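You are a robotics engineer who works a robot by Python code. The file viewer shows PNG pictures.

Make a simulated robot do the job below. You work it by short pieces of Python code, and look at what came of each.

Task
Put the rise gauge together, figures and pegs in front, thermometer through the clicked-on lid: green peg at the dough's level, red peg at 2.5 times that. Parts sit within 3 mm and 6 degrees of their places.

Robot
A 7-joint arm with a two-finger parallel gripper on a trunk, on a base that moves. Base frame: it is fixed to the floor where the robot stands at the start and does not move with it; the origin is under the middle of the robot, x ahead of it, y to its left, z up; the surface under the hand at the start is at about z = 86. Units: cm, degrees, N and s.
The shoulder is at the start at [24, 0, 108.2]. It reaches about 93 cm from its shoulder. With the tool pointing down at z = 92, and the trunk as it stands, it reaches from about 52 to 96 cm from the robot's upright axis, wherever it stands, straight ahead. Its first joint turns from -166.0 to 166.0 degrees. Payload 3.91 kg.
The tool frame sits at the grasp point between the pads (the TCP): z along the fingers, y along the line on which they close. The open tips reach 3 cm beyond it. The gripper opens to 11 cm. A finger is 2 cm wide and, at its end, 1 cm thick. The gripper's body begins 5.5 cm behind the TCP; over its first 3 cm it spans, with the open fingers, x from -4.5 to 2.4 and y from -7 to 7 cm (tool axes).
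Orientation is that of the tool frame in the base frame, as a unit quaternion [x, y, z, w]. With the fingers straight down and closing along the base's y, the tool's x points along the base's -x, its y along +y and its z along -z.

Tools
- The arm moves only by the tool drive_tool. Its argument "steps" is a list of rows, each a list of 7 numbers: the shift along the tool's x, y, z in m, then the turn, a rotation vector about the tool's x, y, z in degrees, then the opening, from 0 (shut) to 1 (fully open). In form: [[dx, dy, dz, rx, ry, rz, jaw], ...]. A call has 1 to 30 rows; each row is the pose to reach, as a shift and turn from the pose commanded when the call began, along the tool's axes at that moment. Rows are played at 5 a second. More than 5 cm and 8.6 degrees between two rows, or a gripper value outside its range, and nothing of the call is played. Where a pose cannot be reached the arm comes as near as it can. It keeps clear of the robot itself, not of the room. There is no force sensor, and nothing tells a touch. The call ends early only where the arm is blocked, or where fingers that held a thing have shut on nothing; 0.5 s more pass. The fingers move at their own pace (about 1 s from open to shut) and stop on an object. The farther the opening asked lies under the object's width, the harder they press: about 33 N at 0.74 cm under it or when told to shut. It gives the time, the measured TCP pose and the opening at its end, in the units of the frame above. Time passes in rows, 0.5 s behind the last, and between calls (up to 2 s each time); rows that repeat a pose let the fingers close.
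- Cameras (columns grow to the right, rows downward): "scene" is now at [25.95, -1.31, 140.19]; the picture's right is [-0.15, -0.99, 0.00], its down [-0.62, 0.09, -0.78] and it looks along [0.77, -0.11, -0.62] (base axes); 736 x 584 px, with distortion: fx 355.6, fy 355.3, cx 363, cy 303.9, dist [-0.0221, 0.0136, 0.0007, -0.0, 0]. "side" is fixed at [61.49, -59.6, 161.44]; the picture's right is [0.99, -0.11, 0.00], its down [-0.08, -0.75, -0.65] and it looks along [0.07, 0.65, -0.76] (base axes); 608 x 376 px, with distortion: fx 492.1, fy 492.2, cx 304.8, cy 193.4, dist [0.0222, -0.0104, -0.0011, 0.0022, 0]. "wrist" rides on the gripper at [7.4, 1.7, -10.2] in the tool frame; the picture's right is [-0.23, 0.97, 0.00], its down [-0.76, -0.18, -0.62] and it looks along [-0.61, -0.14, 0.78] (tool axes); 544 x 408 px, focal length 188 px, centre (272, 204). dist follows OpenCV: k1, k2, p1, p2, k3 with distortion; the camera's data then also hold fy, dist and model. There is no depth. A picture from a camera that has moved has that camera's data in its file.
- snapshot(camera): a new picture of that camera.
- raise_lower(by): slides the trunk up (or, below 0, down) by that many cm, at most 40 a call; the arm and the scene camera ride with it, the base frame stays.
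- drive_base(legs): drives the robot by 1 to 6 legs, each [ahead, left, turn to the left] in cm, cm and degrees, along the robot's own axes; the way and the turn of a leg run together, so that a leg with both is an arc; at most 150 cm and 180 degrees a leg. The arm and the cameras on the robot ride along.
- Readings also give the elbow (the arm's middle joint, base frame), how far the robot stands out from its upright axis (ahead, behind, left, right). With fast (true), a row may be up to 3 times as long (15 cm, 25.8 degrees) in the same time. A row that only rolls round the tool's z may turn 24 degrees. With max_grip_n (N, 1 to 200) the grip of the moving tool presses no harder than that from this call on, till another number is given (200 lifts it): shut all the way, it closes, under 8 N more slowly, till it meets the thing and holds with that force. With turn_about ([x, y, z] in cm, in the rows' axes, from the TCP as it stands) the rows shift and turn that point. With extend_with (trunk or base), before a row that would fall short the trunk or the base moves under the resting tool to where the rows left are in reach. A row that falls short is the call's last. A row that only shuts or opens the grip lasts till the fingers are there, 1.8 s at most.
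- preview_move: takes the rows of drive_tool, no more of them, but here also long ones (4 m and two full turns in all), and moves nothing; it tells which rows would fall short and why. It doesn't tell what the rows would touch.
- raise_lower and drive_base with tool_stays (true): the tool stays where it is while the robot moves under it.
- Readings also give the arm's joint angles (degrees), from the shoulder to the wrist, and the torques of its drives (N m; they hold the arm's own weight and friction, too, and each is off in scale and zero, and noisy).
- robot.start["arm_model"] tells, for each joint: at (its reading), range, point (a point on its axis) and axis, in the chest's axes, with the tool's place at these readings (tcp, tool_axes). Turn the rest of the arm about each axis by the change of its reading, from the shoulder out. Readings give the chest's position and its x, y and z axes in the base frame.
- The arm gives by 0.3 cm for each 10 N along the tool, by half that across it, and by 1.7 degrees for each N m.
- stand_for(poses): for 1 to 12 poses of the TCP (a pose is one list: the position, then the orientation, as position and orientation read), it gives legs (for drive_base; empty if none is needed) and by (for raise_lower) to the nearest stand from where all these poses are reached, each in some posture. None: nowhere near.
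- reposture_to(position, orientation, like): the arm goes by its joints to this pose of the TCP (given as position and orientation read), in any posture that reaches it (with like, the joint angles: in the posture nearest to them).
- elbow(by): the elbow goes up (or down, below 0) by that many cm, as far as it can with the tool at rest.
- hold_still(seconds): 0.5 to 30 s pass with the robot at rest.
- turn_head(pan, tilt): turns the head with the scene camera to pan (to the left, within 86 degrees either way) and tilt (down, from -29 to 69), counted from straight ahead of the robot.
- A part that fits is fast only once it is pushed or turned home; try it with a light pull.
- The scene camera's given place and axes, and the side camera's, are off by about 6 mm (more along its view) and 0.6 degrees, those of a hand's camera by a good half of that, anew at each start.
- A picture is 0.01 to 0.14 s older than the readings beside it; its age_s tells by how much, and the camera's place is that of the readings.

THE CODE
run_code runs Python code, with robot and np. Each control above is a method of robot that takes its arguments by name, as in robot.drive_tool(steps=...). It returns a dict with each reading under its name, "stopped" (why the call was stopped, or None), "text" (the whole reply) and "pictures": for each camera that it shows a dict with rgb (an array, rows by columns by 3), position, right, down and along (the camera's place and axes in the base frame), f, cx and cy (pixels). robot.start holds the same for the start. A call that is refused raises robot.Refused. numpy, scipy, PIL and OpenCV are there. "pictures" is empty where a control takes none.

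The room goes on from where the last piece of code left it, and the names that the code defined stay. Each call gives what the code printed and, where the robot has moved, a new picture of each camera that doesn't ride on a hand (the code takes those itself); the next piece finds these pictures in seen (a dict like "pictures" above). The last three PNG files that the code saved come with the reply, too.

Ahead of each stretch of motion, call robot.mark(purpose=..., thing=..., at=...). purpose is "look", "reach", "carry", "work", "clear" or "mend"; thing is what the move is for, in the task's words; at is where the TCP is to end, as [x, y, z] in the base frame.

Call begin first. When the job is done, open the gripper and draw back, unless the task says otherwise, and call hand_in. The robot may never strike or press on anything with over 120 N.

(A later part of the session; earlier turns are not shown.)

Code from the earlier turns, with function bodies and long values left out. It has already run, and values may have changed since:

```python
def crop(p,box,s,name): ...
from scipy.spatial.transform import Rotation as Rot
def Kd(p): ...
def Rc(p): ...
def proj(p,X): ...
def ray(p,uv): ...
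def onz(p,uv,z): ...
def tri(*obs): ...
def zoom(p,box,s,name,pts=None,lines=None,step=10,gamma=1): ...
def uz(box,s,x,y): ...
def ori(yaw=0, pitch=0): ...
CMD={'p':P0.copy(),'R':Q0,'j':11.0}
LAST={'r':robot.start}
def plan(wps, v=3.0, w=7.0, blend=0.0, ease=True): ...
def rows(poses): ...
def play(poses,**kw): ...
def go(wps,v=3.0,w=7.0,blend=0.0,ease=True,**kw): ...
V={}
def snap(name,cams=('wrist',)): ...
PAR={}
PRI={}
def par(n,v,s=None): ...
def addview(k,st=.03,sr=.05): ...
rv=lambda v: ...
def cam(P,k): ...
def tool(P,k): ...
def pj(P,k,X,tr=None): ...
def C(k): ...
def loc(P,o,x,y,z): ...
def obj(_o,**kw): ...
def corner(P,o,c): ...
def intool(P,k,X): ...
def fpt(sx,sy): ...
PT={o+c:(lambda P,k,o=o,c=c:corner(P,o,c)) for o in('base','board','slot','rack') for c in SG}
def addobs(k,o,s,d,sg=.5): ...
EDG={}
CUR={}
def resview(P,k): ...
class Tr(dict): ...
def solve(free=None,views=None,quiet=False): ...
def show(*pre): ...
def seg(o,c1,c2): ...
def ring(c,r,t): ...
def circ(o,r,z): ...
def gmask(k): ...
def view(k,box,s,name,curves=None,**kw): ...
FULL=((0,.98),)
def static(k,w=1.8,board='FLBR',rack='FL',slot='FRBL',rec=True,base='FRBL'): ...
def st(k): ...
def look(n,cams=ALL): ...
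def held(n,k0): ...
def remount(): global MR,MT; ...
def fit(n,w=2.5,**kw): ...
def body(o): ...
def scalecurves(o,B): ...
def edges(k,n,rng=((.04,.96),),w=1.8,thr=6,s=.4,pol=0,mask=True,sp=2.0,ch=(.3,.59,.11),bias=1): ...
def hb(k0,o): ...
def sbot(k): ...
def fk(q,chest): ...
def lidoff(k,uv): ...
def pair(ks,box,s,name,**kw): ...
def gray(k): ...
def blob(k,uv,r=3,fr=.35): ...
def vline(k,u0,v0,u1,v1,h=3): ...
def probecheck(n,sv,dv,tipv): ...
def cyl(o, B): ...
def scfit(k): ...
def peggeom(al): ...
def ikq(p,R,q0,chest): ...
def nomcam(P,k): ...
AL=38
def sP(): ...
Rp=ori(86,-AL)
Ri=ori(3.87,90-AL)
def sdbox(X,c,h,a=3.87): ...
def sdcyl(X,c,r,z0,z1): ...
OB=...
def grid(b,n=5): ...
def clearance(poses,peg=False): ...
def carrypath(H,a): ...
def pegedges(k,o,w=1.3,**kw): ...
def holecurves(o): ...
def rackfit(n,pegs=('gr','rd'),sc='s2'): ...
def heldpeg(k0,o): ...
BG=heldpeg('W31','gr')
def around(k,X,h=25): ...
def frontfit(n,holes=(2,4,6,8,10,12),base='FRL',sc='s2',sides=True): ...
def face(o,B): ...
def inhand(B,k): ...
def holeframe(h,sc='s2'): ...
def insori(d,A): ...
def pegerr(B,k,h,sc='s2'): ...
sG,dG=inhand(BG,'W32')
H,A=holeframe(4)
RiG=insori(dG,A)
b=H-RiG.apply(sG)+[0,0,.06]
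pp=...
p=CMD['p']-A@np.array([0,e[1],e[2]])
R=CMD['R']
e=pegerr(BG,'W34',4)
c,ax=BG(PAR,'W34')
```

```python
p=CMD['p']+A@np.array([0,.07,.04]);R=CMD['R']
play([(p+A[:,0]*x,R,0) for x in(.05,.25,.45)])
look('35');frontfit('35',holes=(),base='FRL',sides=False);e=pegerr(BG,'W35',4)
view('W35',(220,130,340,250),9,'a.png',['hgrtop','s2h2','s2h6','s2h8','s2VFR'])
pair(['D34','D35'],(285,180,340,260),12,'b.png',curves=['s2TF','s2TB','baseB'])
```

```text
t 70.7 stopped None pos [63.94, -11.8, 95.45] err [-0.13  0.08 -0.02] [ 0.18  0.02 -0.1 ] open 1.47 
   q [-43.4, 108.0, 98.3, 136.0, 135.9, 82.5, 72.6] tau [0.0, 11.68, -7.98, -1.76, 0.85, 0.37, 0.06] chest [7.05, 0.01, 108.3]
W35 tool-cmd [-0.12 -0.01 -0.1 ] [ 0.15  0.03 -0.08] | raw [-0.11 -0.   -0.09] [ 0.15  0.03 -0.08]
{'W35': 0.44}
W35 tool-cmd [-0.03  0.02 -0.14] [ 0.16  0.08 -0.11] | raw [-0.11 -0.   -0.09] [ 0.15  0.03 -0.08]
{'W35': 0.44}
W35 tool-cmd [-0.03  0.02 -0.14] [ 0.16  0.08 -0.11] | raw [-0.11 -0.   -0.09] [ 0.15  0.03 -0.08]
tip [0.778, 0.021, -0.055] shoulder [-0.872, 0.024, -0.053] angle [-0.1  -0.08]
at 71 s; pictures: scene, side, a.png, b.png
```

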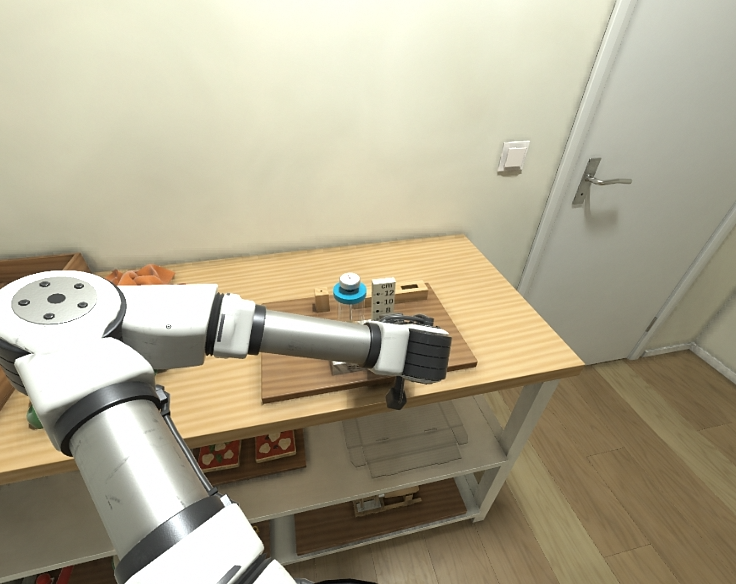

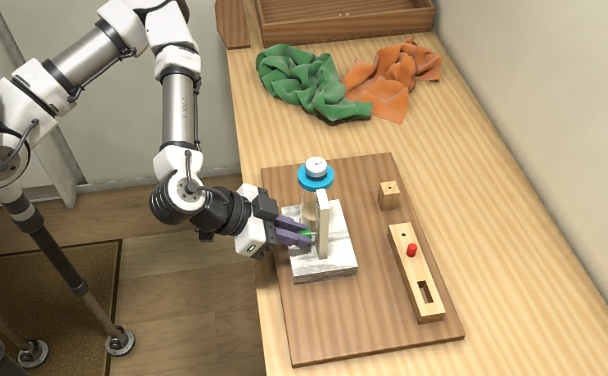

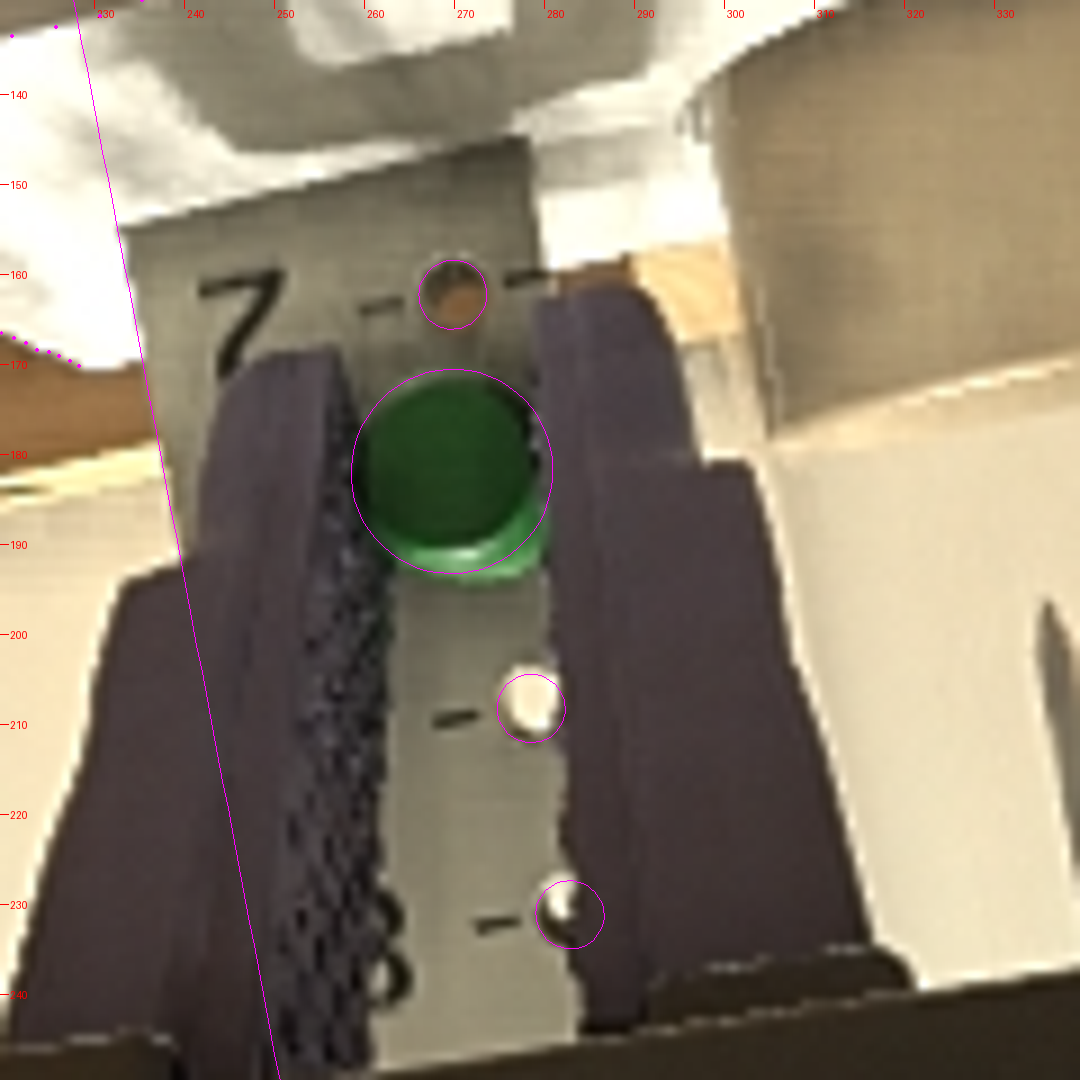

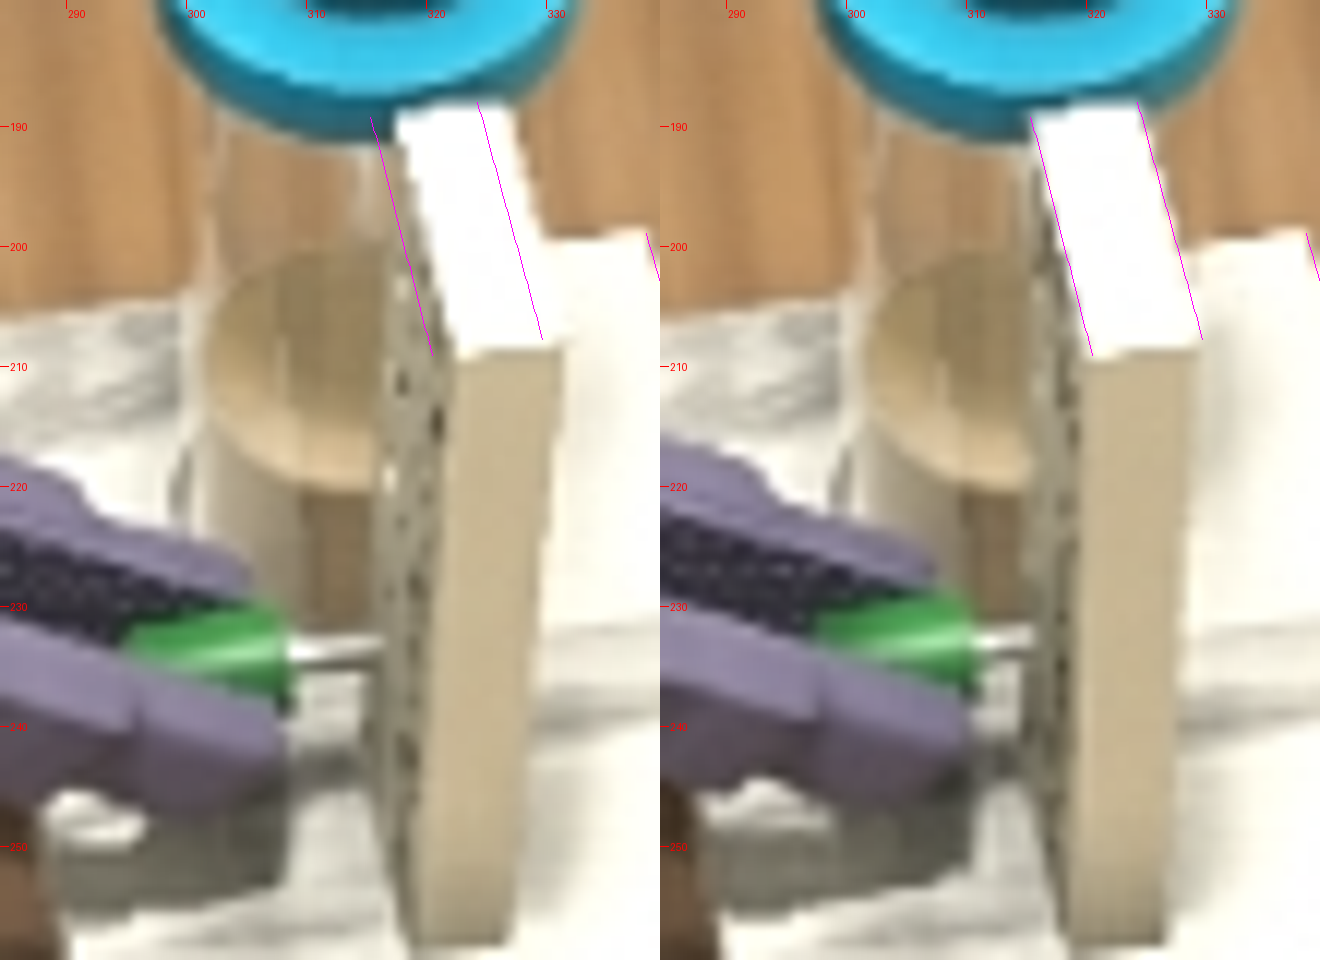

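```python
p=CMD['p']+A@np.array([0,0,.02]);R=CMD['R']
play([(p+A[:,0]*x,R,0) for x in(.3,.65,.95,1.15)])
look('36');frontfit('36',holes=(),base='FRL',sides=False);e=pegerr(BG,'W36',4)
view('W36',(220,130,340,250),9,'a.png',['hgrtop','s2h2','s2h6','s2h8','s2VFR'])
pair(['D35','D36'],(285,180,340,260),12,'b.png',curves=['s2TF','s2TB','baseB'])
```

```text
t 71.9 stopped None pos [64.99, -11.76, 95.52] err [-0.22  0.03  0.03] [ 0.12  0.27 -0.26] open 1.47 
   q [-43.5, 108.0, 98.5, 134.3, 135.8, 81.1, 73.8] tau [-1.6, 13.12, -8.16, -3.81, 1.38, 0.46, 0.04] chest [7.01, 0.01, 108.31]
W36 tool-cmd [-0.28  0.01 -0.08] [ 0.19  0.17 -0.25] | raw [-0.27  0.02 -0.08] [ 0.19  0.17 -0.25]
{'W36': 0.45}
W36 tool-cmd [-0.16  0.04 -0.12] [ 0.16  0.23 -0.23] | raw [-0.28  0.02 -0.08] [ 0.18  0.17 -0.25]
{'W36': 0.45}
W36 tool-cmd [-0.16  0.04 -0.12] [ 0.16  0.23 -0.23] | raw [-0.28  0.02 -0.08] [ 0.18  0.17 -0.25]
tip [1.794, 0.039, -0.03] shoulder [0.144, 0.045, -0.024] angle [-0.23 -0.22]
at 72 s; pictures: scene, side, a.png, b.png
```

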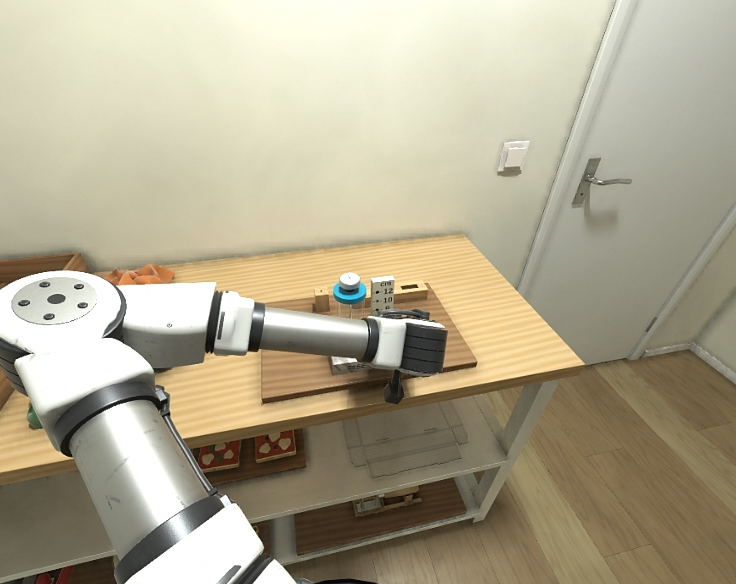

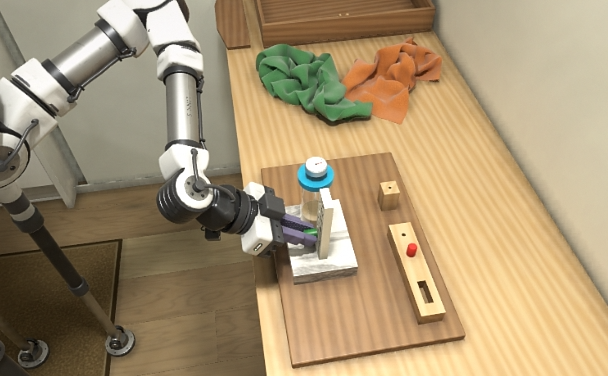

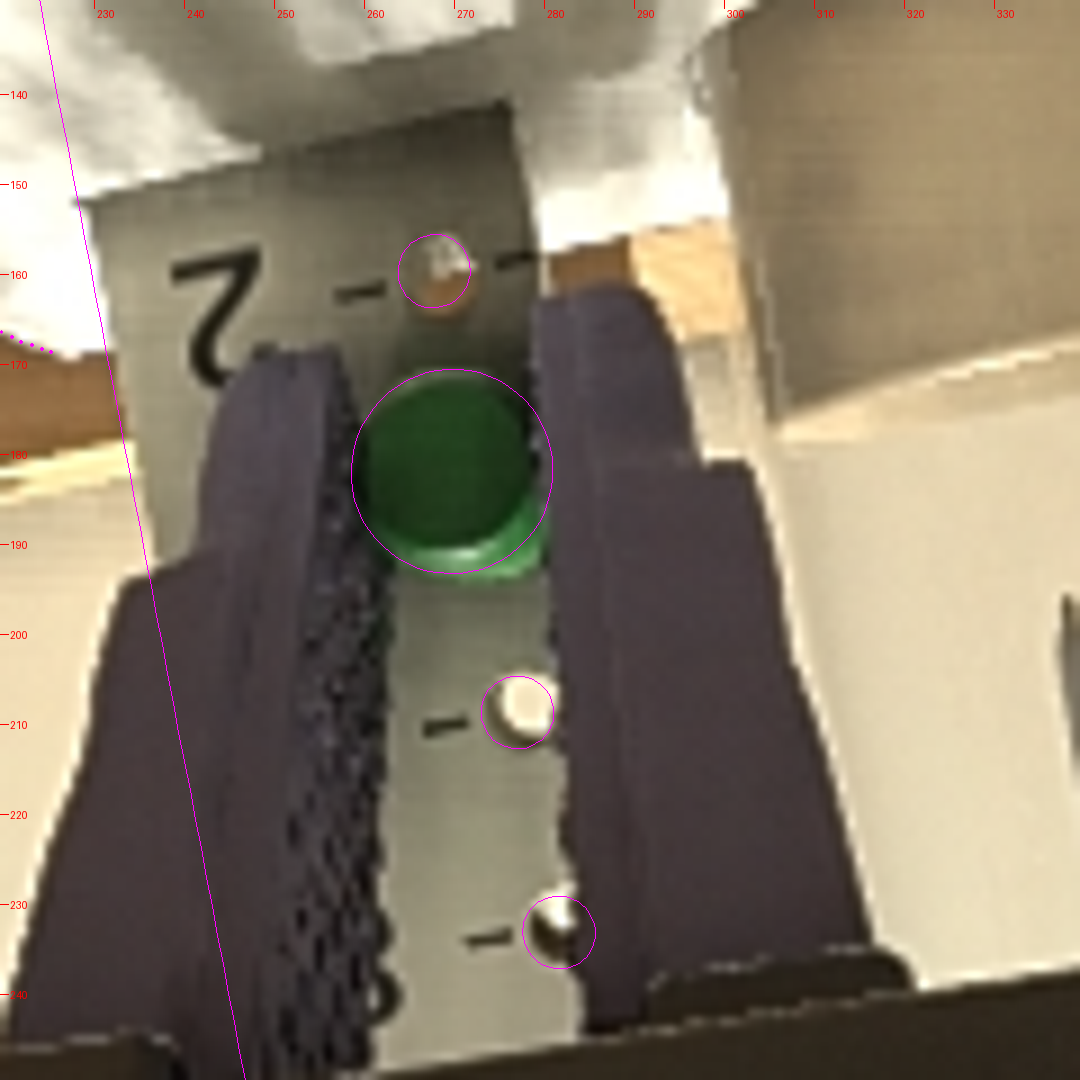

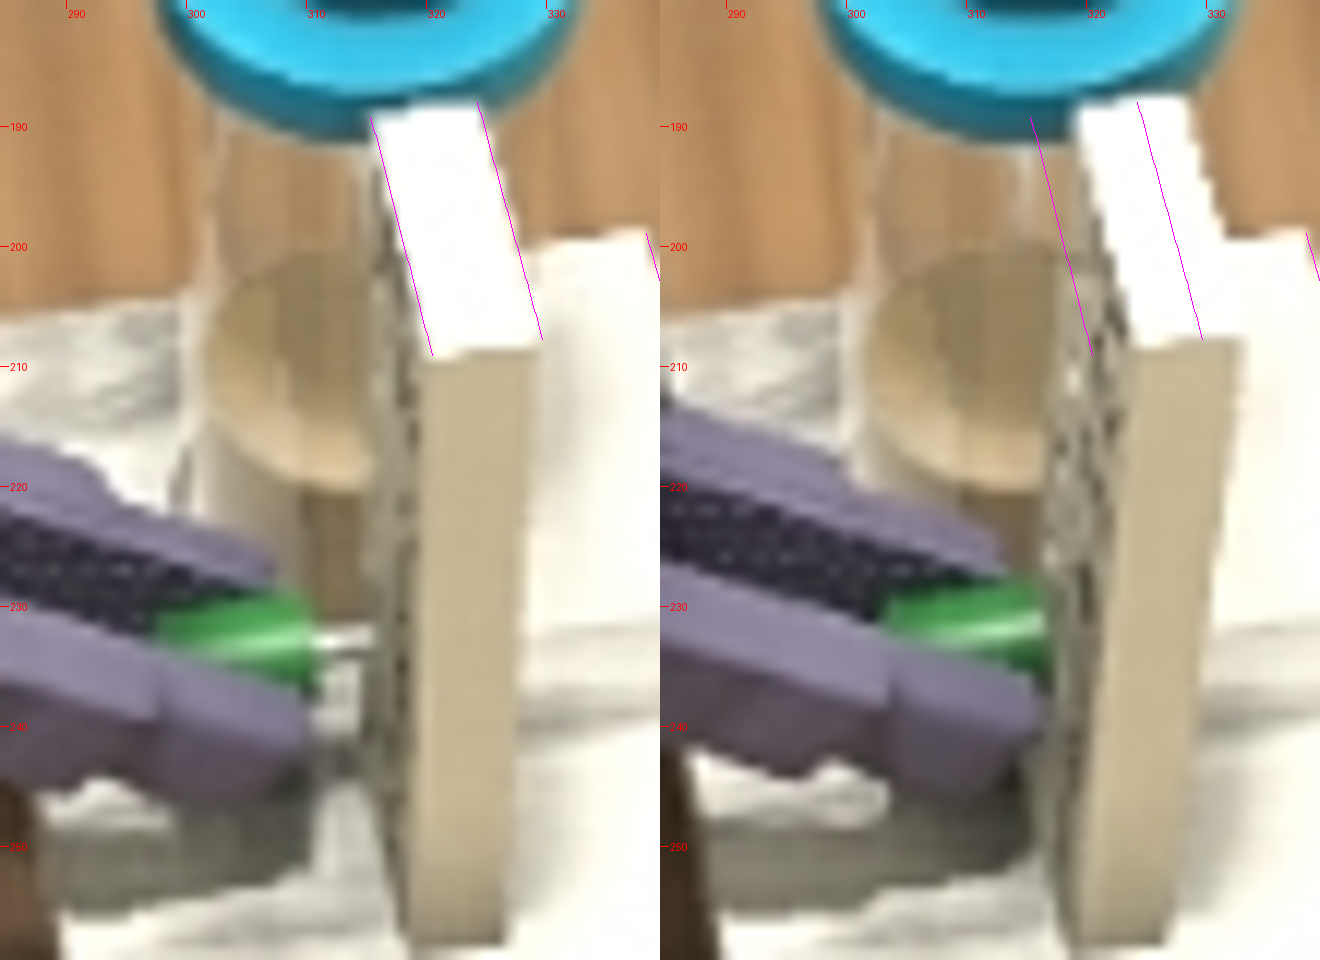

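```python
p=CMD['p'].copy();R=CMD['R']
robot.mark(purpose='clear',thing='green peg',at=[61.5,-20,103])
play([(p-A[:,0]*.15,R,0),(p-A[:,0]*.24,R,0),(p-A[:,0]*.24,R,2.15)])
pc=plan([(p-A[:,0]*3.6,None,2.15),([61.5,-20,102],ori(9,43),2.8)],v=2.2,blend=.3)
clearance(pc);play(pc)
look('37');fit('37',rec=False,slot='',rack='',board='',base='FRL')
def newscale(o,src):
    obj(o,x=(PAR[src+'.x'],.5),y=(PAR[src+'.y'],.3),z=(PAR[src+'.z'],.03),a=(PAR[src+'.a'],.7),rx=(0,.5),ry=(0,1.5));scalecurves(o,body(o));holecurves(o)
newscale('s3','s2')
def scalefit(n,o,holes):
    for w in(2.2,1.3):
        for h in holes:edges('W'+n,f'{o}h{h}',FULL,pol=1,thr=15,w=w,sp=1.5)
        edges('W'+n,o+'VFL',((.03,.82),),thr=10,w=w,s=.5)
        for e_ in 'FRBL':edges('D'+n,o+'T'+e_,((.15,.85),),pol=-1,thr=10,w=w)
        edges('D'+n,o+'VBR',((.05,.8),),thr=10,w=w)
        solve([o+'.','W'+n+'_'])
    show(o)
scalefit('37','s3',(2,6,8,10,12))
def placed(o,sc,h):
    obj(o,g=(0,.3),p=(0,4),q=(0,3))
    def B(P,k):
        A=body(sc)(P,k)[1];ax=A@rv([0,-P[o+'.p'],P[o+'.q']])@np.array([-1,0,0.]);return PT[f'{sc}H{h}'](P,k)[0]+A[:,0]*.7+ax*(.7+P[o+'.g']),ax
    cyl(o,B);return B
PG=placed('g3','s3',4)
def placedfit(o,ks):
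    for w in(2.2,1.5,1.2):
        for k in ks:
            pegedges(k,o,w=w)
            for s in('s1','s2'):edges(k,o+s,((.1,.9),),pol=1,w=w,thr=8)
        solve([o+'.'],quiet=True)
    show(o+'.')
placedfit('g3',['W37','D37'])
view('W37',(270,70,400,230),6,'a.png',['g3top','g3bot']);view('D37',(285,180,340,260),12,'b.png',['g3top','g3bot'])
```

```text
t 73.0 stopped None pos [64.99, -11.77, 95.53] err [0.02 0.04 0.04] [ 0.07  0.17 -0.16] open 2.2 
   q [-43.4, 108.0, 98.5, 134.3, 135.7, 81.2, 73.7] tau [-0.56, 12.33, -7.91, -1.79, 0.94, 0.33, 0.04] chest [7.04, 0.01, 108.3]
8 {('fing', 'scale'): (1.4, 0), ('fing', 'jar'): (1.1, 0), ('fing', 'base'): (2.1, 0), ('body', 'jar'): (4.1, 0), ('body', 'lid'): (3.8, 0)}
  qmin [-43. 108.  86. 126. 112.  83.  70.] qmax [-30. 111.  98. 139. 136.  93.  73.]
t 75.0 stopped None pos [61.54, -19.98, 102.05] err [0.04 0.02 0.05] [0.09 0.07 0.16] open 2.76 
   q [-29.9, 111.5, 85.9, 126.0, 111.5, 92.9, 73.2] tau [-0.67, 12.53, -8.46, -2.66, 0.91, 0.27, 0.05] chest [6.95, -0.04, 108.11]
W37 tool-cmd [ 0.03 -0.12  0.01] [0.16 0.04 0.23] | raw [ 0.04 -0.12  0.01] [0.16 0.04 0.23]
{'W37': 0.33}
W37 tool-cmd [ 0.03 -0.07 -0.06] [0.08 0.1  0.19] | raw [ 0.03 -0.11  0.01] [0.16 0.04 0.23]
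{'D37': 0.36, 'W37': 0.76}
{'D37': 0.37, 'W37': 0.51}
s3.x=68.792(0.02)  s3.y=-12.581(0.02)  s3.z=104.379(0.01)  s3.a=4.411(0.41)  s3.rx=-0.064(0.11)  s3.ry=-0.109(0.14)
g3.g=0.198(0.03)  g3.p=1.425(0.55)  g3.q=0.645(0.40)
at 75 s; pictures: scene, side, a.png, b.png
```

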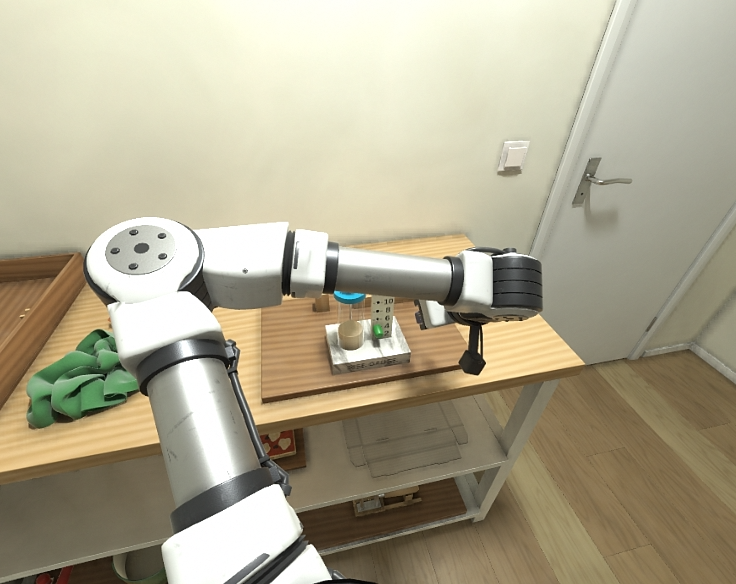

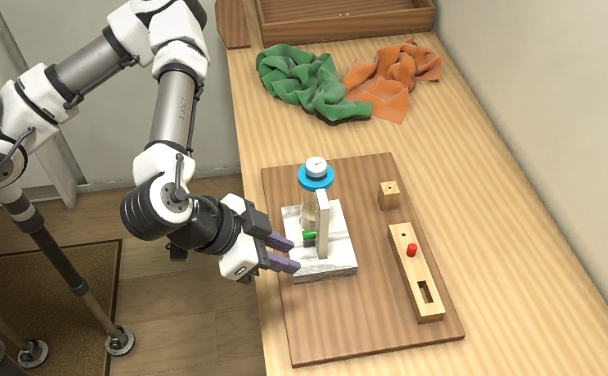

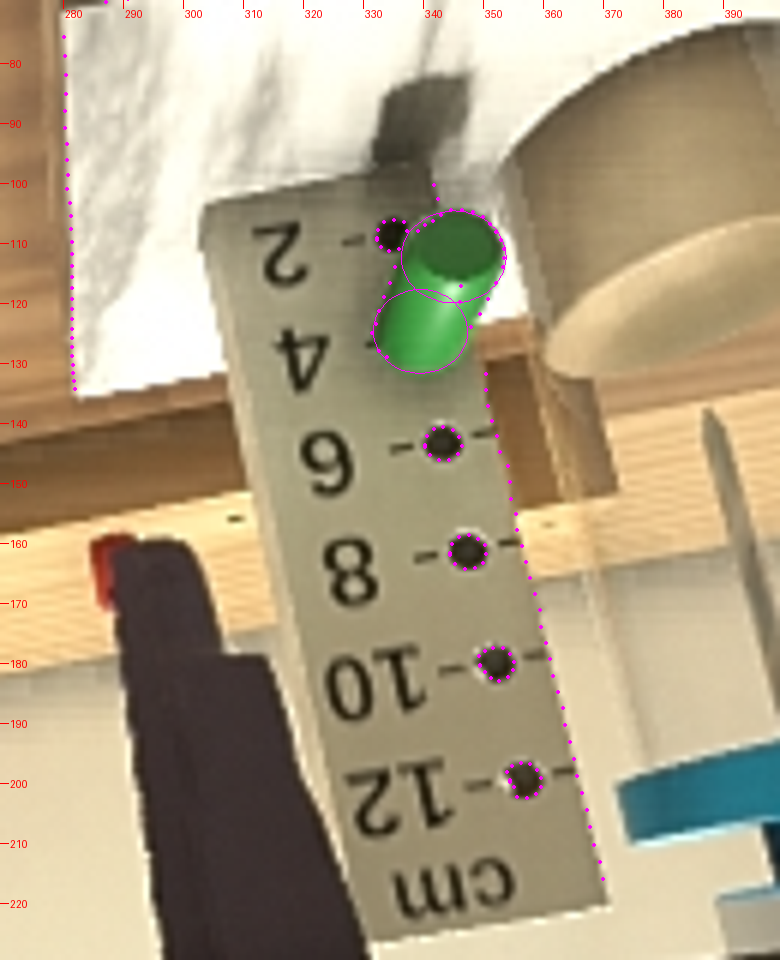

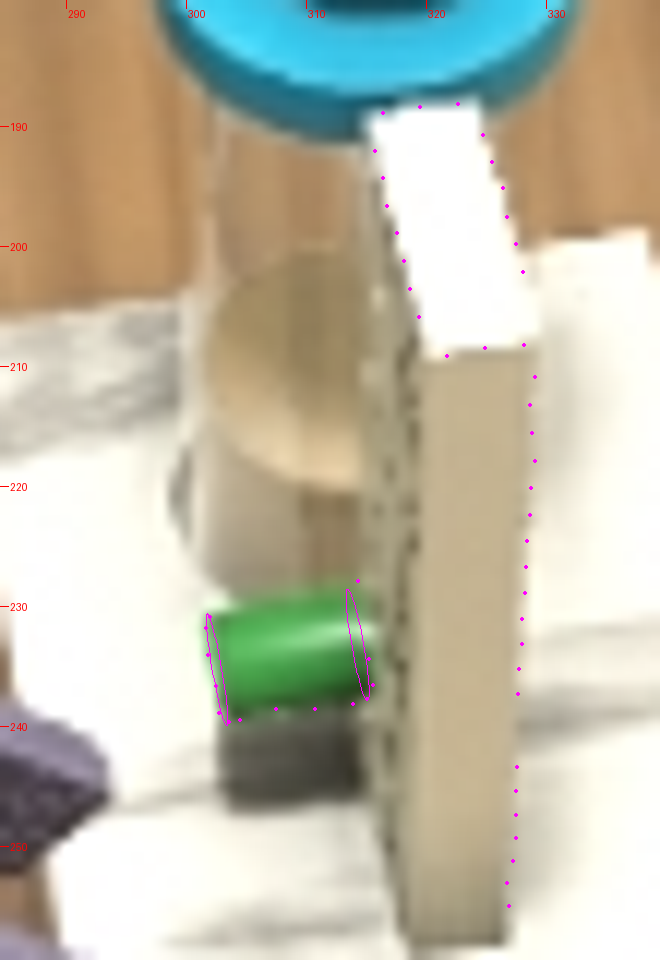

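```python
def placedfit(o,B,n):
    face(o,B);W,D='W'+n,'D'+n
    for key in [k for k in EDG if k[1].startswith(o)]:EDG.pop(key)
    def endD(P,k,t):
        c,a=B(P,k);e=cam(P,k)[0]-c;f=np.cross(a,e);f/=np.linalg.norm(f);return c+a*2.2+np.outer((t-.5)*1.0,f)
    CUR[o+'end']=endD
    for w in(2.2,1.5,1.2):
        pegedges(W,o,w=w);edges(D,o+'end',w=w,thr=20,sp=1)
        for k in(W,D):
            for s in('s1','s2'):edges(k,o+s,((.1,.9),),pol=1,w=w,thr=8)
        solve([o+'.'],quiet=True)
    show(o+'.')
placedfit('g3',PG,'37')
pair(['W37'],(320,95,365,140),14,'b.png',curves=['g3top','g3bot','g3face'])
RP=np.array([PAR['rd.x'],PAR['rd.y'],PAR['rack.z']]);a_=RP-Rp.apply(sP())+[0,-.1,0]
path=plan([([73,-22.5,104],ori(30,12),3),([81.5,-17,103],ori(64,-24),3),(a_+[0,0,3.6],Rp,3)],v=3,w=7.8,blend=.9)
clearance(path+[(a_,Rp,2.4)]);print(robot.preview_move(steps=rows(path+[(a_,Rp,3)]))['text'])
robot.mark(purpose='reach',thing='red peg',at=a_.tolist())
play(path)
look('38');rackfit('38',pegs=('rd',),sc=None);t,R=tool(PAR,'W38');e=t+R@sP()-RP;print(e)
r=LAST['r'];print(fk(r['joint angles'],np.array(r['chest position']))[0][3:6])
view('W38',(200,80,544,260),4,'a.png',['rdtop'])
```

```text
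g3.g=0.116(0.03)  g3.p=2.864(0.71)  g3.q=-0.382(0.51)
17 {('fing', 'scale'): (3.5, 1), ('fing', 'rack'): (0.3, 16), ('fing', 'table'): (3.3, 16), ('body', 'holder'): (4.4, 16), ('arm', 'lid'): (4.3, 16)}
  qmin [-29.  83.  71.  41.  70.  85.  66.] qmax [-12. 111.  85. 122. 108. 102.  86.]
every row is in reach
t 78.6 stopped None pos [83.97, -13.83, 97.32] err [-0.15  0.09 -0.29] [-0.15 -0.08  0.26] open 3.09 
   q [-23.3, 86.8, 72.6, 50.9, 68.6, 85.8, 65.8] tau [-0.49, 21.2, -7.93, 2.44, -0.64, -0.41, -0.02] chest [6.95, -0.03, 108.11]
W38 tool-cmd [-0.16  0.09 -0.3 ] [-0.19  0.    0.34] | raw [-0.16  0.1  -0.29] [-0.19  0.    0.34]
{'W38': 0.18}
W38 tool-cmd [-0.12  0.09 -0.31] [-0.17 -0.07  0.28] | raw [-0.16  0.1  -0.29] [-0.19  0.    0.34]
W38 tool-cmd [-0.12  0.06 -0.31] [-0.19 -0.07  0.26] | raw [-0.16  0.1  -0.29] [-0.19  0.    0.34]
[-0.11 -0.05  3.29]
[[ 51.35  11.13 107.15]
 [ 63.16   9.24 108.59]
 [ 84.78  -1.19 113.41]]
at 79 s; pictures: scene, side, b.png, a.png
```

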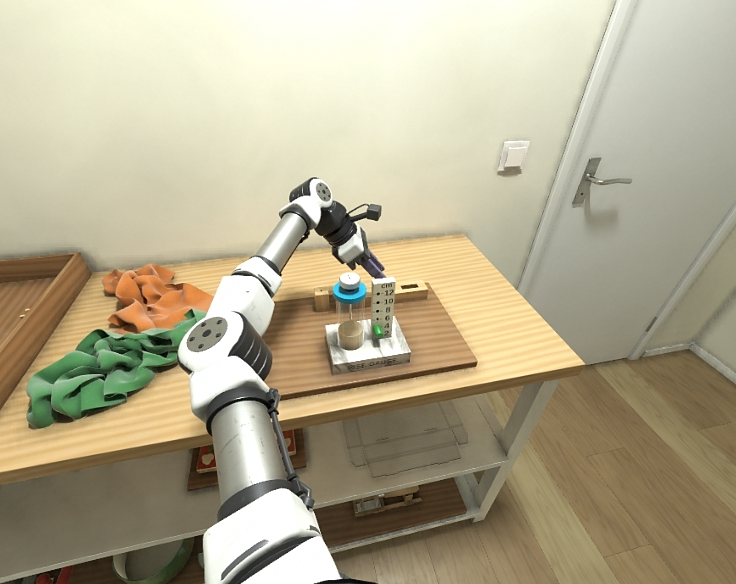

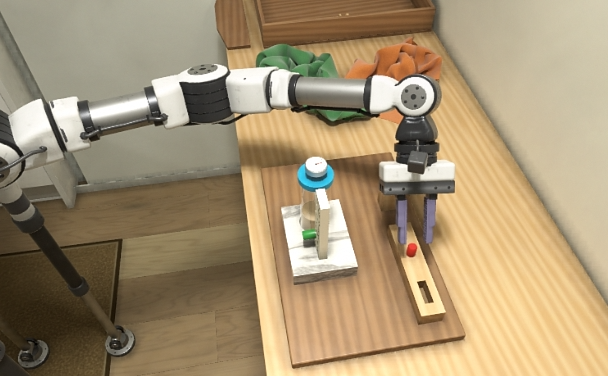

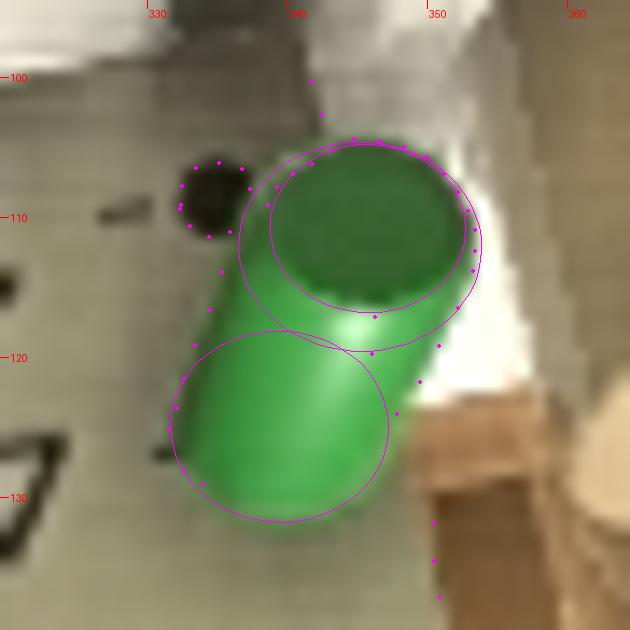

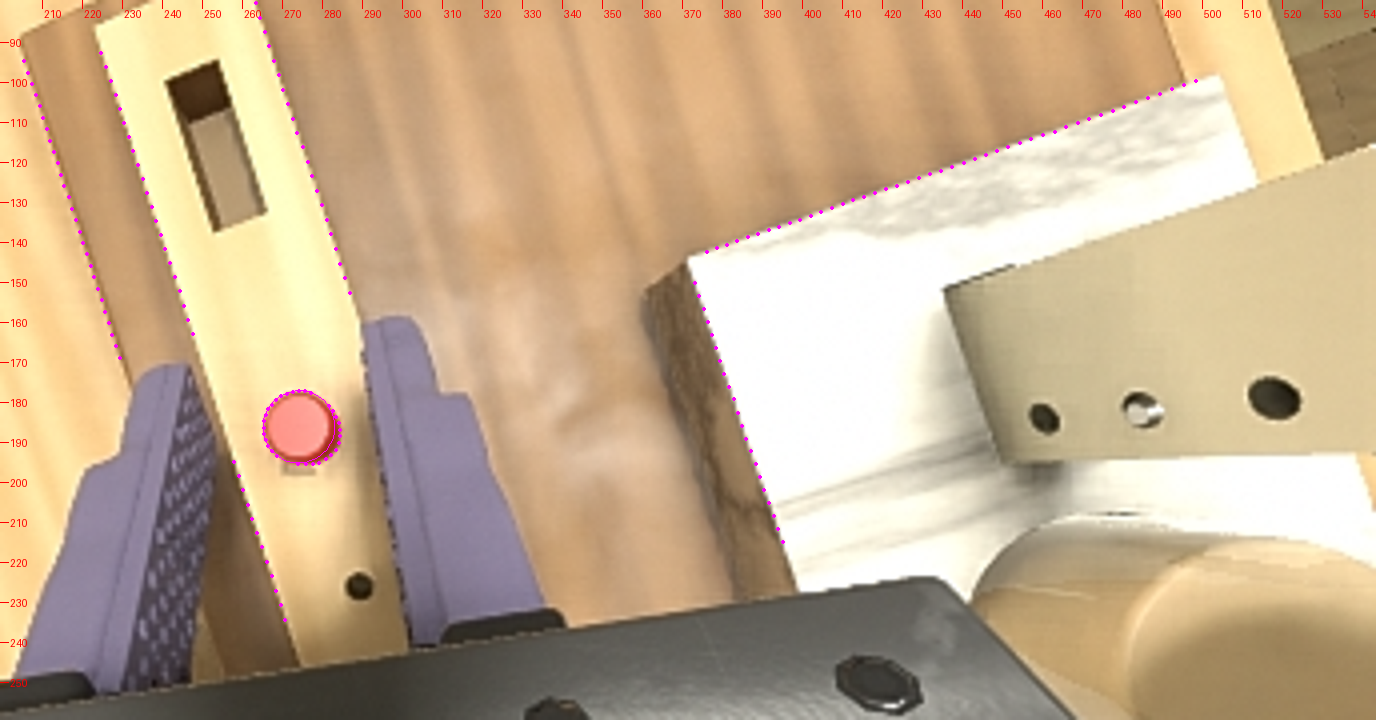

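```python
go([(CMD['p']-e*[.6,.6,1]+[0,0,.0],None,2.4)],v=1.5)
look('39');rackfit('39',pegs=('rd',),sc=None);t,R=tool(PAR,'W39');e=t+R@sP()-RP;print(e,e@R)
r=LAST['r'];print(fk(r['joint angles'],np.array(r['chest position']))[0][3:6])
view('W39',(220,120,330,240),8,'a.png',['rdtop','rdbot'])
```

```text
t 79.8 stopped None pos [84.13, -13.84, 94.18] err [-0.06  0.05 -0.13] [ 0.36 -0.15  0.11] open 2.4 
   q [-23.4, 84.6, 73.9, 51.1, 69.8, 84.0, 67.1] tau [-0.1, 20.59, -7.17, 2.44, -0.61, -0.28, -0.04] chest [6.94, -0.03, 108.11]
W39 tool-cmd [-0.1   0.04 -0.07] [ 0.22 -0.1   0.17] | raw [-0.1   0.04 -0.07] [ 0.22 -0.1   0.17]
{'W39': 0.21}
W39 tool-cmd [-0.05  0.04 -0.12] [ 0.3  -0.14  0.16] | raw [-0.1   0.04 -0.07] [ 0.23 -0.1   0.17]
W39 tool-cmd [-0.06  0.06 -0.13] [ 0.29 -0.16  0.17] | raw [-0.1   0.04 -0.07] [ 0.23 -0.1   0.17]
[0.02 0.   0.18] [ 0.1  -0.02 -0.14]
[[ 51.26  11.14 105.69]
 [ 63.12   9.2  106.61]
 [ 84.9   -1.33 110.43]]
at 80 s; pictures: scene, side, a.png
```

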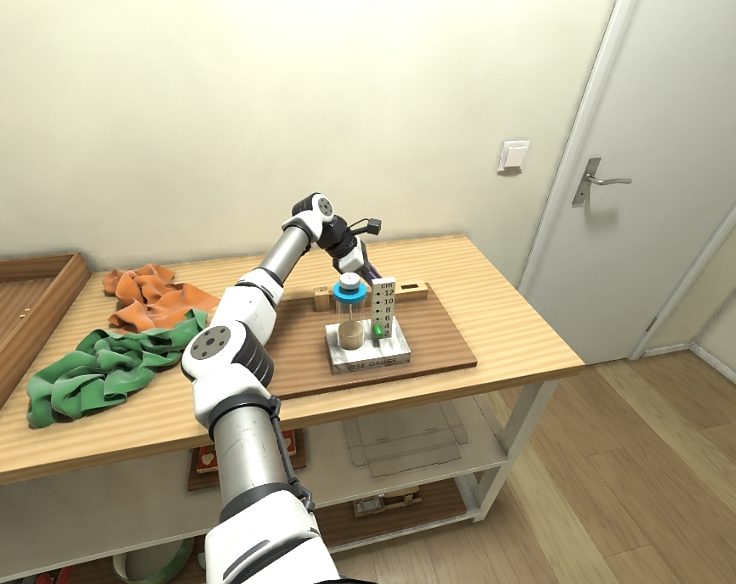

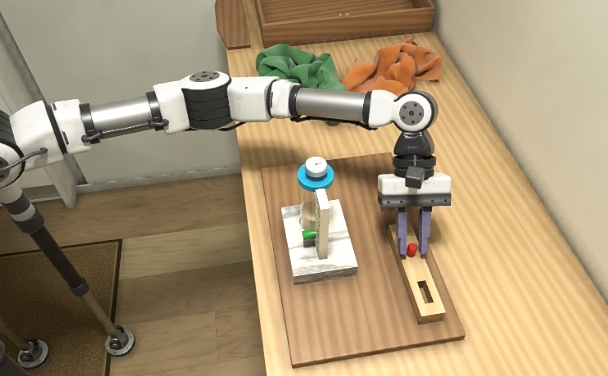

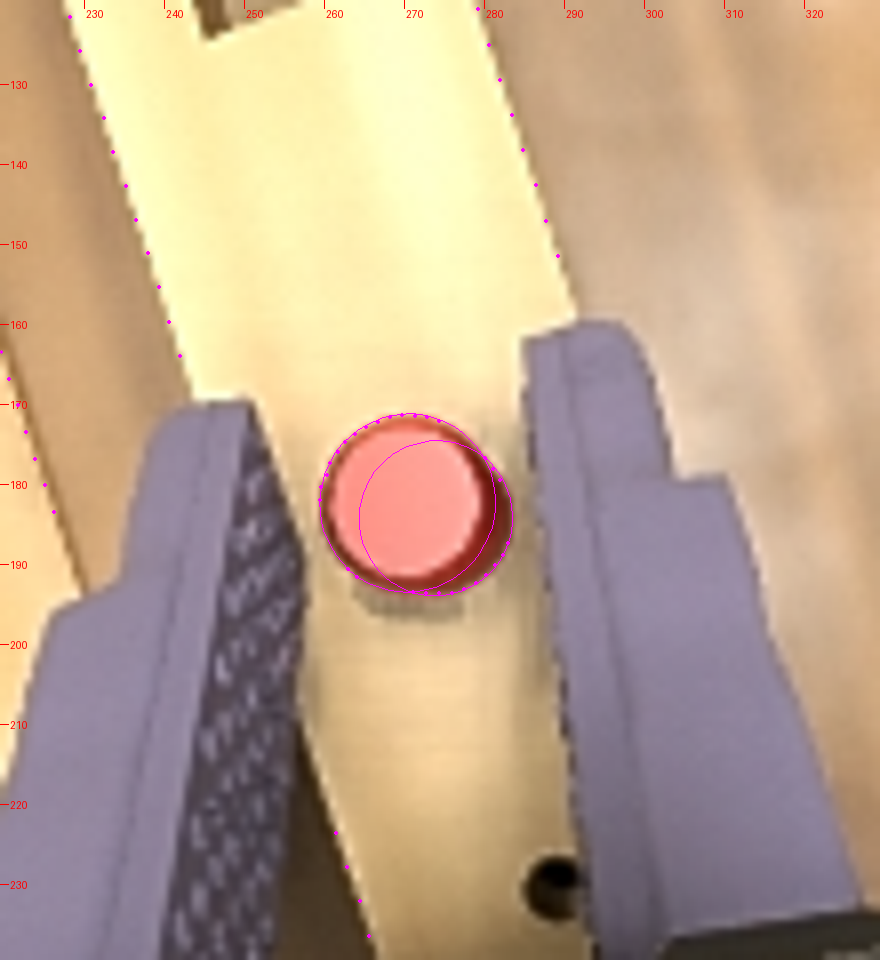

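```python
go([(CMD['p']+[0,0,-.08],None,0)],max_grip_n=22)
look('40');rackfit('40',pegs=(),sc=None);t,R=tool(PAR,'W40');e=t+R@sP()-RP;print(e,e@R)
BR=heldpeg('W40','rd');face('hrd',BR)
for it in range(2):
    edges('W39','rdface',FULL,pol=-1,thr=10,w=1.3,mask=False,sp=1.5);edges('W40','hrdface',FULL,pol=-1,thr=10,w=1.3,mask=False,sp=1.5)
    edges('W40','hrdtop',((.4,.72),),pol=1,thr=15,w=1.3,mask=False,sp=1.2)
    solve(['hrd'])
show('hrd')
for h in(2,6):edges('W38',f's3hb{h}',FULL,pol=1,thr=15,w=2)
solve(['s3.','W37_','W38_']);show('s3')
sR,dR=inhand(BR,'W40');H,A=holeframe(10,'s3');RiR=insori(dR,A);b=H-RiR.apply(sR)+[0,0,.09];print(H,b)
a=CMD['p'].copy()
pa=[(a+[0,.02,z],CMD['R'],0) for z in(.6,1.7,3.4)]
sv=dict(CMD);CMD['p']=pa[-1][0]
pb=plan([(a+[0,0,6],None,None),([82,-16,106],ori(66,-25),None),([73,-22,107],ori(30,12),None),([62,-18.5,104.5],ori(9,44),None),(b-A[:,0]*4.6+[0,-2.4,.6],RiR,None)],v=3,w=7.8,blend=.7);CMD.update(sv)
clearance(pb,True);print(robot.preview_move(steps=rows(pa+pb))['text'])
q=np.array(LAST['r']['joint angles']);ch=np.array(LAST['r']['chest position'])
for p_,R_,j in pb[:14]:
    q=ikq(p_,R_,q,ch);pts=fk(q,ch)[0];X=np.vstack([np.linspace(pts[i],pts[i+1],15) for i in(2,3,4)]);print(pts[3],pts[5],round(OB['thermo'](X).min(),1))
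view('W40',(250,160,292,205),16,'a.png',['hrdtop','hrdbot','hrdface'])
```

```text
t 80.8 stopped None pos [84.14, -13.84, 94.1] err [-0.05  0.05 -0.13] [ 0.36 -0.15  0.11] open 1.47 
   q [-23.4, 84.5, 73.9, 51.1, 69.9, 84.0, 67.2] tau [-0.42, 20.79, -8.01, 2.21, -0.62, -0.28, 0.02] chest [6.94, -0.03, 108.11]
W40 tool-cmd [-0.09  0.08 -0.13] [ 0.3  -0.13  0.14] | raw [-0.09  0.09 -0.12] [ 0.3  -0.13  0.14]
{'W40': 0.19}
W40 tool-cmd [-0.04  0.07 -0.16] [ 0.33 -0.16  0.15] | raw [-0.08  0.09 -0.12] [ 0.3  -0.13  0.13]
W40 tool-cmd [-0.04  0.12 -0.15] [ 0.35 -0.17  0.13] | raw [-0.08  0.09 -0.12] [ 0.3  -0.13  0.13]
[0.04 0.07 0.07] [-0.02 -0.04 -0.1 ]
{'W40': 0.37}
{'W40': 0.55}
hrd.p=-1.396(1.08)  hrd.q=0.653(0.82)  hrd.y=-0.029(0.01)  hrd.n=-0.000(0.01)  hrd.d=-0.003(0.02)
{'D37': 0.44, 'W37': 0.58, 'W38': 0.32}
s3.x=68.789(0.01)  s3.y=-12.584(0.02)  s3.z=104.385(0.01)  s3.a=4.343(0.25)  s3.rx=-0.117(0.09)  s3.ry=-0.050(0.09)
[ 68.01 -11.55 100.09] [ 64.74 -11.81 101.55]
19 {('peg', 'rack'): (3.2, 0), ('fing', 'scale'): (2.8, 14), ('peg', 'scale'): (2.6, 16)}
  qmin [-42.  89.  72.  36.  68.  87.  66.] qmax [-11. 113.  85. 138. 121. 104.  88.]
every row is in reach
[ 51.56  10.45 108.34] [ 85.06  -1.31 115.34] 11.8
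[ 51.92   8.95 110.22] [ 85.3   -2.56 118.11] 12.2
[ 52.25   6.7  112.19] [ 85.53  -4.63 120.73] 12.6
[ 52.37   4.24 114.05] [ 85.56  -6.85 123.22] 13.2
[ 52.25   3.51 115.12] [ 84.65  -9.26 124.94] 14.0
[ 52.04   4.54 115.57] [ 82.68 -11.76 125.78] 14.6
[ 51.81   5.25 116.14] [ 80.51 -14.24 126.41] 15.2
[ 51.58   5.7  116.81] [ 78.18 -16.67 126.86] 15.8
[ 51.34   5.97 117.56] [ 75.7  -19.02 127.13] 16.5
[ 51.09   6.07 118.37] [ 73.09 -21.26 127.22] 17.3
[ 50.81   6.15 119.2 ] [ 70.32 -23.28 127.1 ] 18.1
[ 50.26   7.66 119.89] [ 66.59 -23.96 126.41] 18.9
[ 49.44   9.94 120.48] [ 62.25 -23.57 125.19] 19.7
[ 48.55  11.85 121.08] [ 57.98 -22.98 123.74] 20.6
at 81 s; pictures: scene, side, a.png
```

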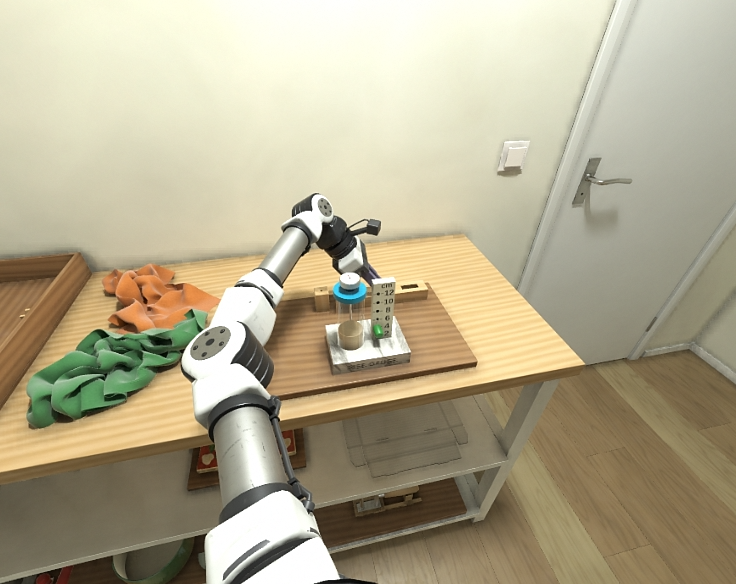

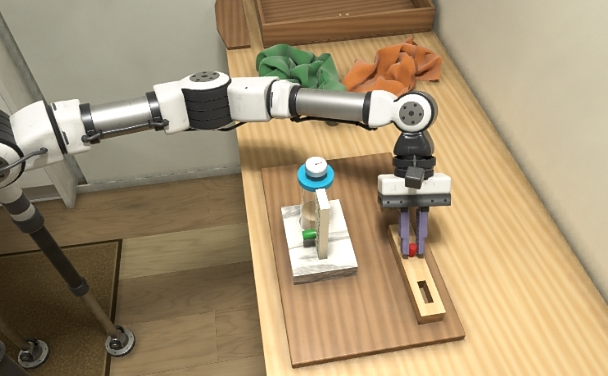

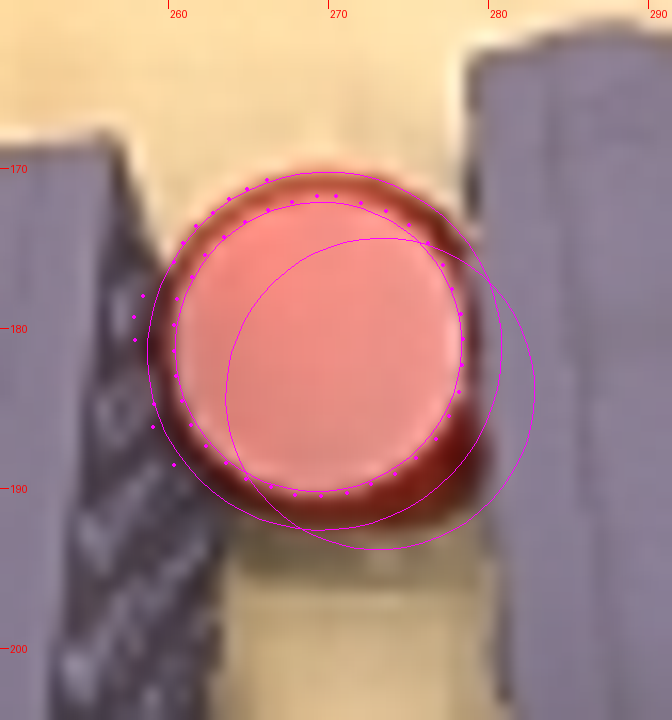

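```python
EDG.pop(('W40','hrdtop'));edges('W40','hrdbot',((-.25,.25),),pol=1,thr=20,w=1.3,mask=False,sp=1.2)
PRI['hrd.q']=(.3,.4);PRI['hrd.p']=(.3,.7);solve(['hrd']);show('hrd')
sR,dR=inhand(BR,'W40');RiR=insori(dR,A);b=H-RiR.apply(sR)+[0,0,.09];print(sR,dR,b)
robot.mark(purpose='carry',thing='red peg',at=b.tolist())
sv=dict(CMD);CMD['p']=pa[-1][0]
pb=plan([(a+[0,0,6],None,None),([82,-16,106],ori(66,-25),None),([73,-22.5,107],ori(30,12),None),([62,-18.8,104.5],ori(9,44),None),(b-A[:,0]*4.9+[0,-1,.3],RiR,None),(b-A[:,0]*3.9,RiR,None)],v=3,w=7.8,blend=.6);CMD.update(sv)
pp=pa+pb+[(b-A[:,0]*x,RiR,0) for x in(3.1,2.5,2.05)];clearance(pp[3:],True)
play(pp)
look('41');frontfit('41',holes=(6,8),base='FRL',sc='s3',sides=False)
for it in range(2):
    edges('W41','hrdtop',((.28,.52),),pol=1,thr=15,w=1.3,mask=False,sp=1.2);edges('W41','hrdbot',((-.25,.25),),pol=1,thr=15,w=1.3,mask=False,sp=1.2);solve(['hrd'])
show('hrd');e=pegerr(BR,'W41',10,'s3')
view('W41',(190,70,370,250),6,'a.png',['hrdtop','hrdbot','s3h10','s3h12','s3VFL','s3VFR','g3top']);view('W41',(250,160,292,205),16,'c.png',['hrdtop','hrdbot','hrdface'])
c,ax=BR(PAR,'W41');zoom(V['D41'],around('D41',c),18,'b.png',pts=pj(PAR,'D41',np.vstack([c-np.outer([0,1.65],ax),H])))
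```

```text
{'W40': 0.24}
hrd.p=0.242(0.26)  hrd.q=0.298(0.36)  hrd.y=-0.027(0.01)  hrd.n=-0.001(0.01)  hrd.d=-0.001(0.02)
[-0.94 -0.    3.45] [-0.61 -0.    0.79] [ 64.7  -11.8  101.52]
23 {('peg', 'rack'): (3.2, 0), ('fing', 'scale'): (2.6, 22), ('peg', 'scale'): (0.3, 22), ('peg', 'jar'): (2.1, 22), ('peg', 'lid'): (2.6, 22), ('fing', 'jar'): (2.1, 22), ('fing', 'lid'): (2.5, 22), ('fing', 'thermo'): (3.7, 22), ('peg', 'thermo'): (3.9, 22)}
  qmin [-47.  89.  72.  36.  68.  85.  66.] qmax [-11. 113.  87. 140. 126. 104.  88.]
t 86.4 stopped None pos [62.66, -11.91, 101.47] err [ 0.    0.05 -0.05] [0.06 0.3  0.01] open 1.47 
   q [-46.4, 108.3, 86.0, 137.3, 126.8, 87.3, 78.7] tau [0.16, 11.71, -8.01, -2.76, 0.94, 0.24, 0.07] chest [7.07, 0.14, 108.24]
W41 tool-cmd [-0.01  0.07  0.12] [0.1  0.3  0.25] | raw [-0.    0.08  0.12] [0.1  0.3  0.25]
{'W41': 0.33}
W41 tool-cmd [-0.05  0.06 -0.01] [0.08 0.3  0.17] | raw [-0.    0.08  0.12] [0.09 0.3  0.24]
{'W41': 0.45}
W41 tool-cmd [-0.05  0.07 -0.01] [0.07 0.3  0.17] | raw [-0.    0.08  0.12] [0.09 0.3  0.24]
{'W40': 0.25, 'W41': 0.59}
{'W40': 0.25, 'W41': 0.6}
hrd.p=0.439(0.25)  hrd.q=0.327(0.35)  hrd.y=-0.026(0.01)  hrd.n=-0.005(0.01)  hrd.d=0.002(0.02)
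tip [-0.454, 0.088, 0.044] shoulder [-2.104, 0.084, 0.059] angle [ 0.14 -0.49]
at 86 s; pictures: scene, side, a.png, c.png, b.png
```

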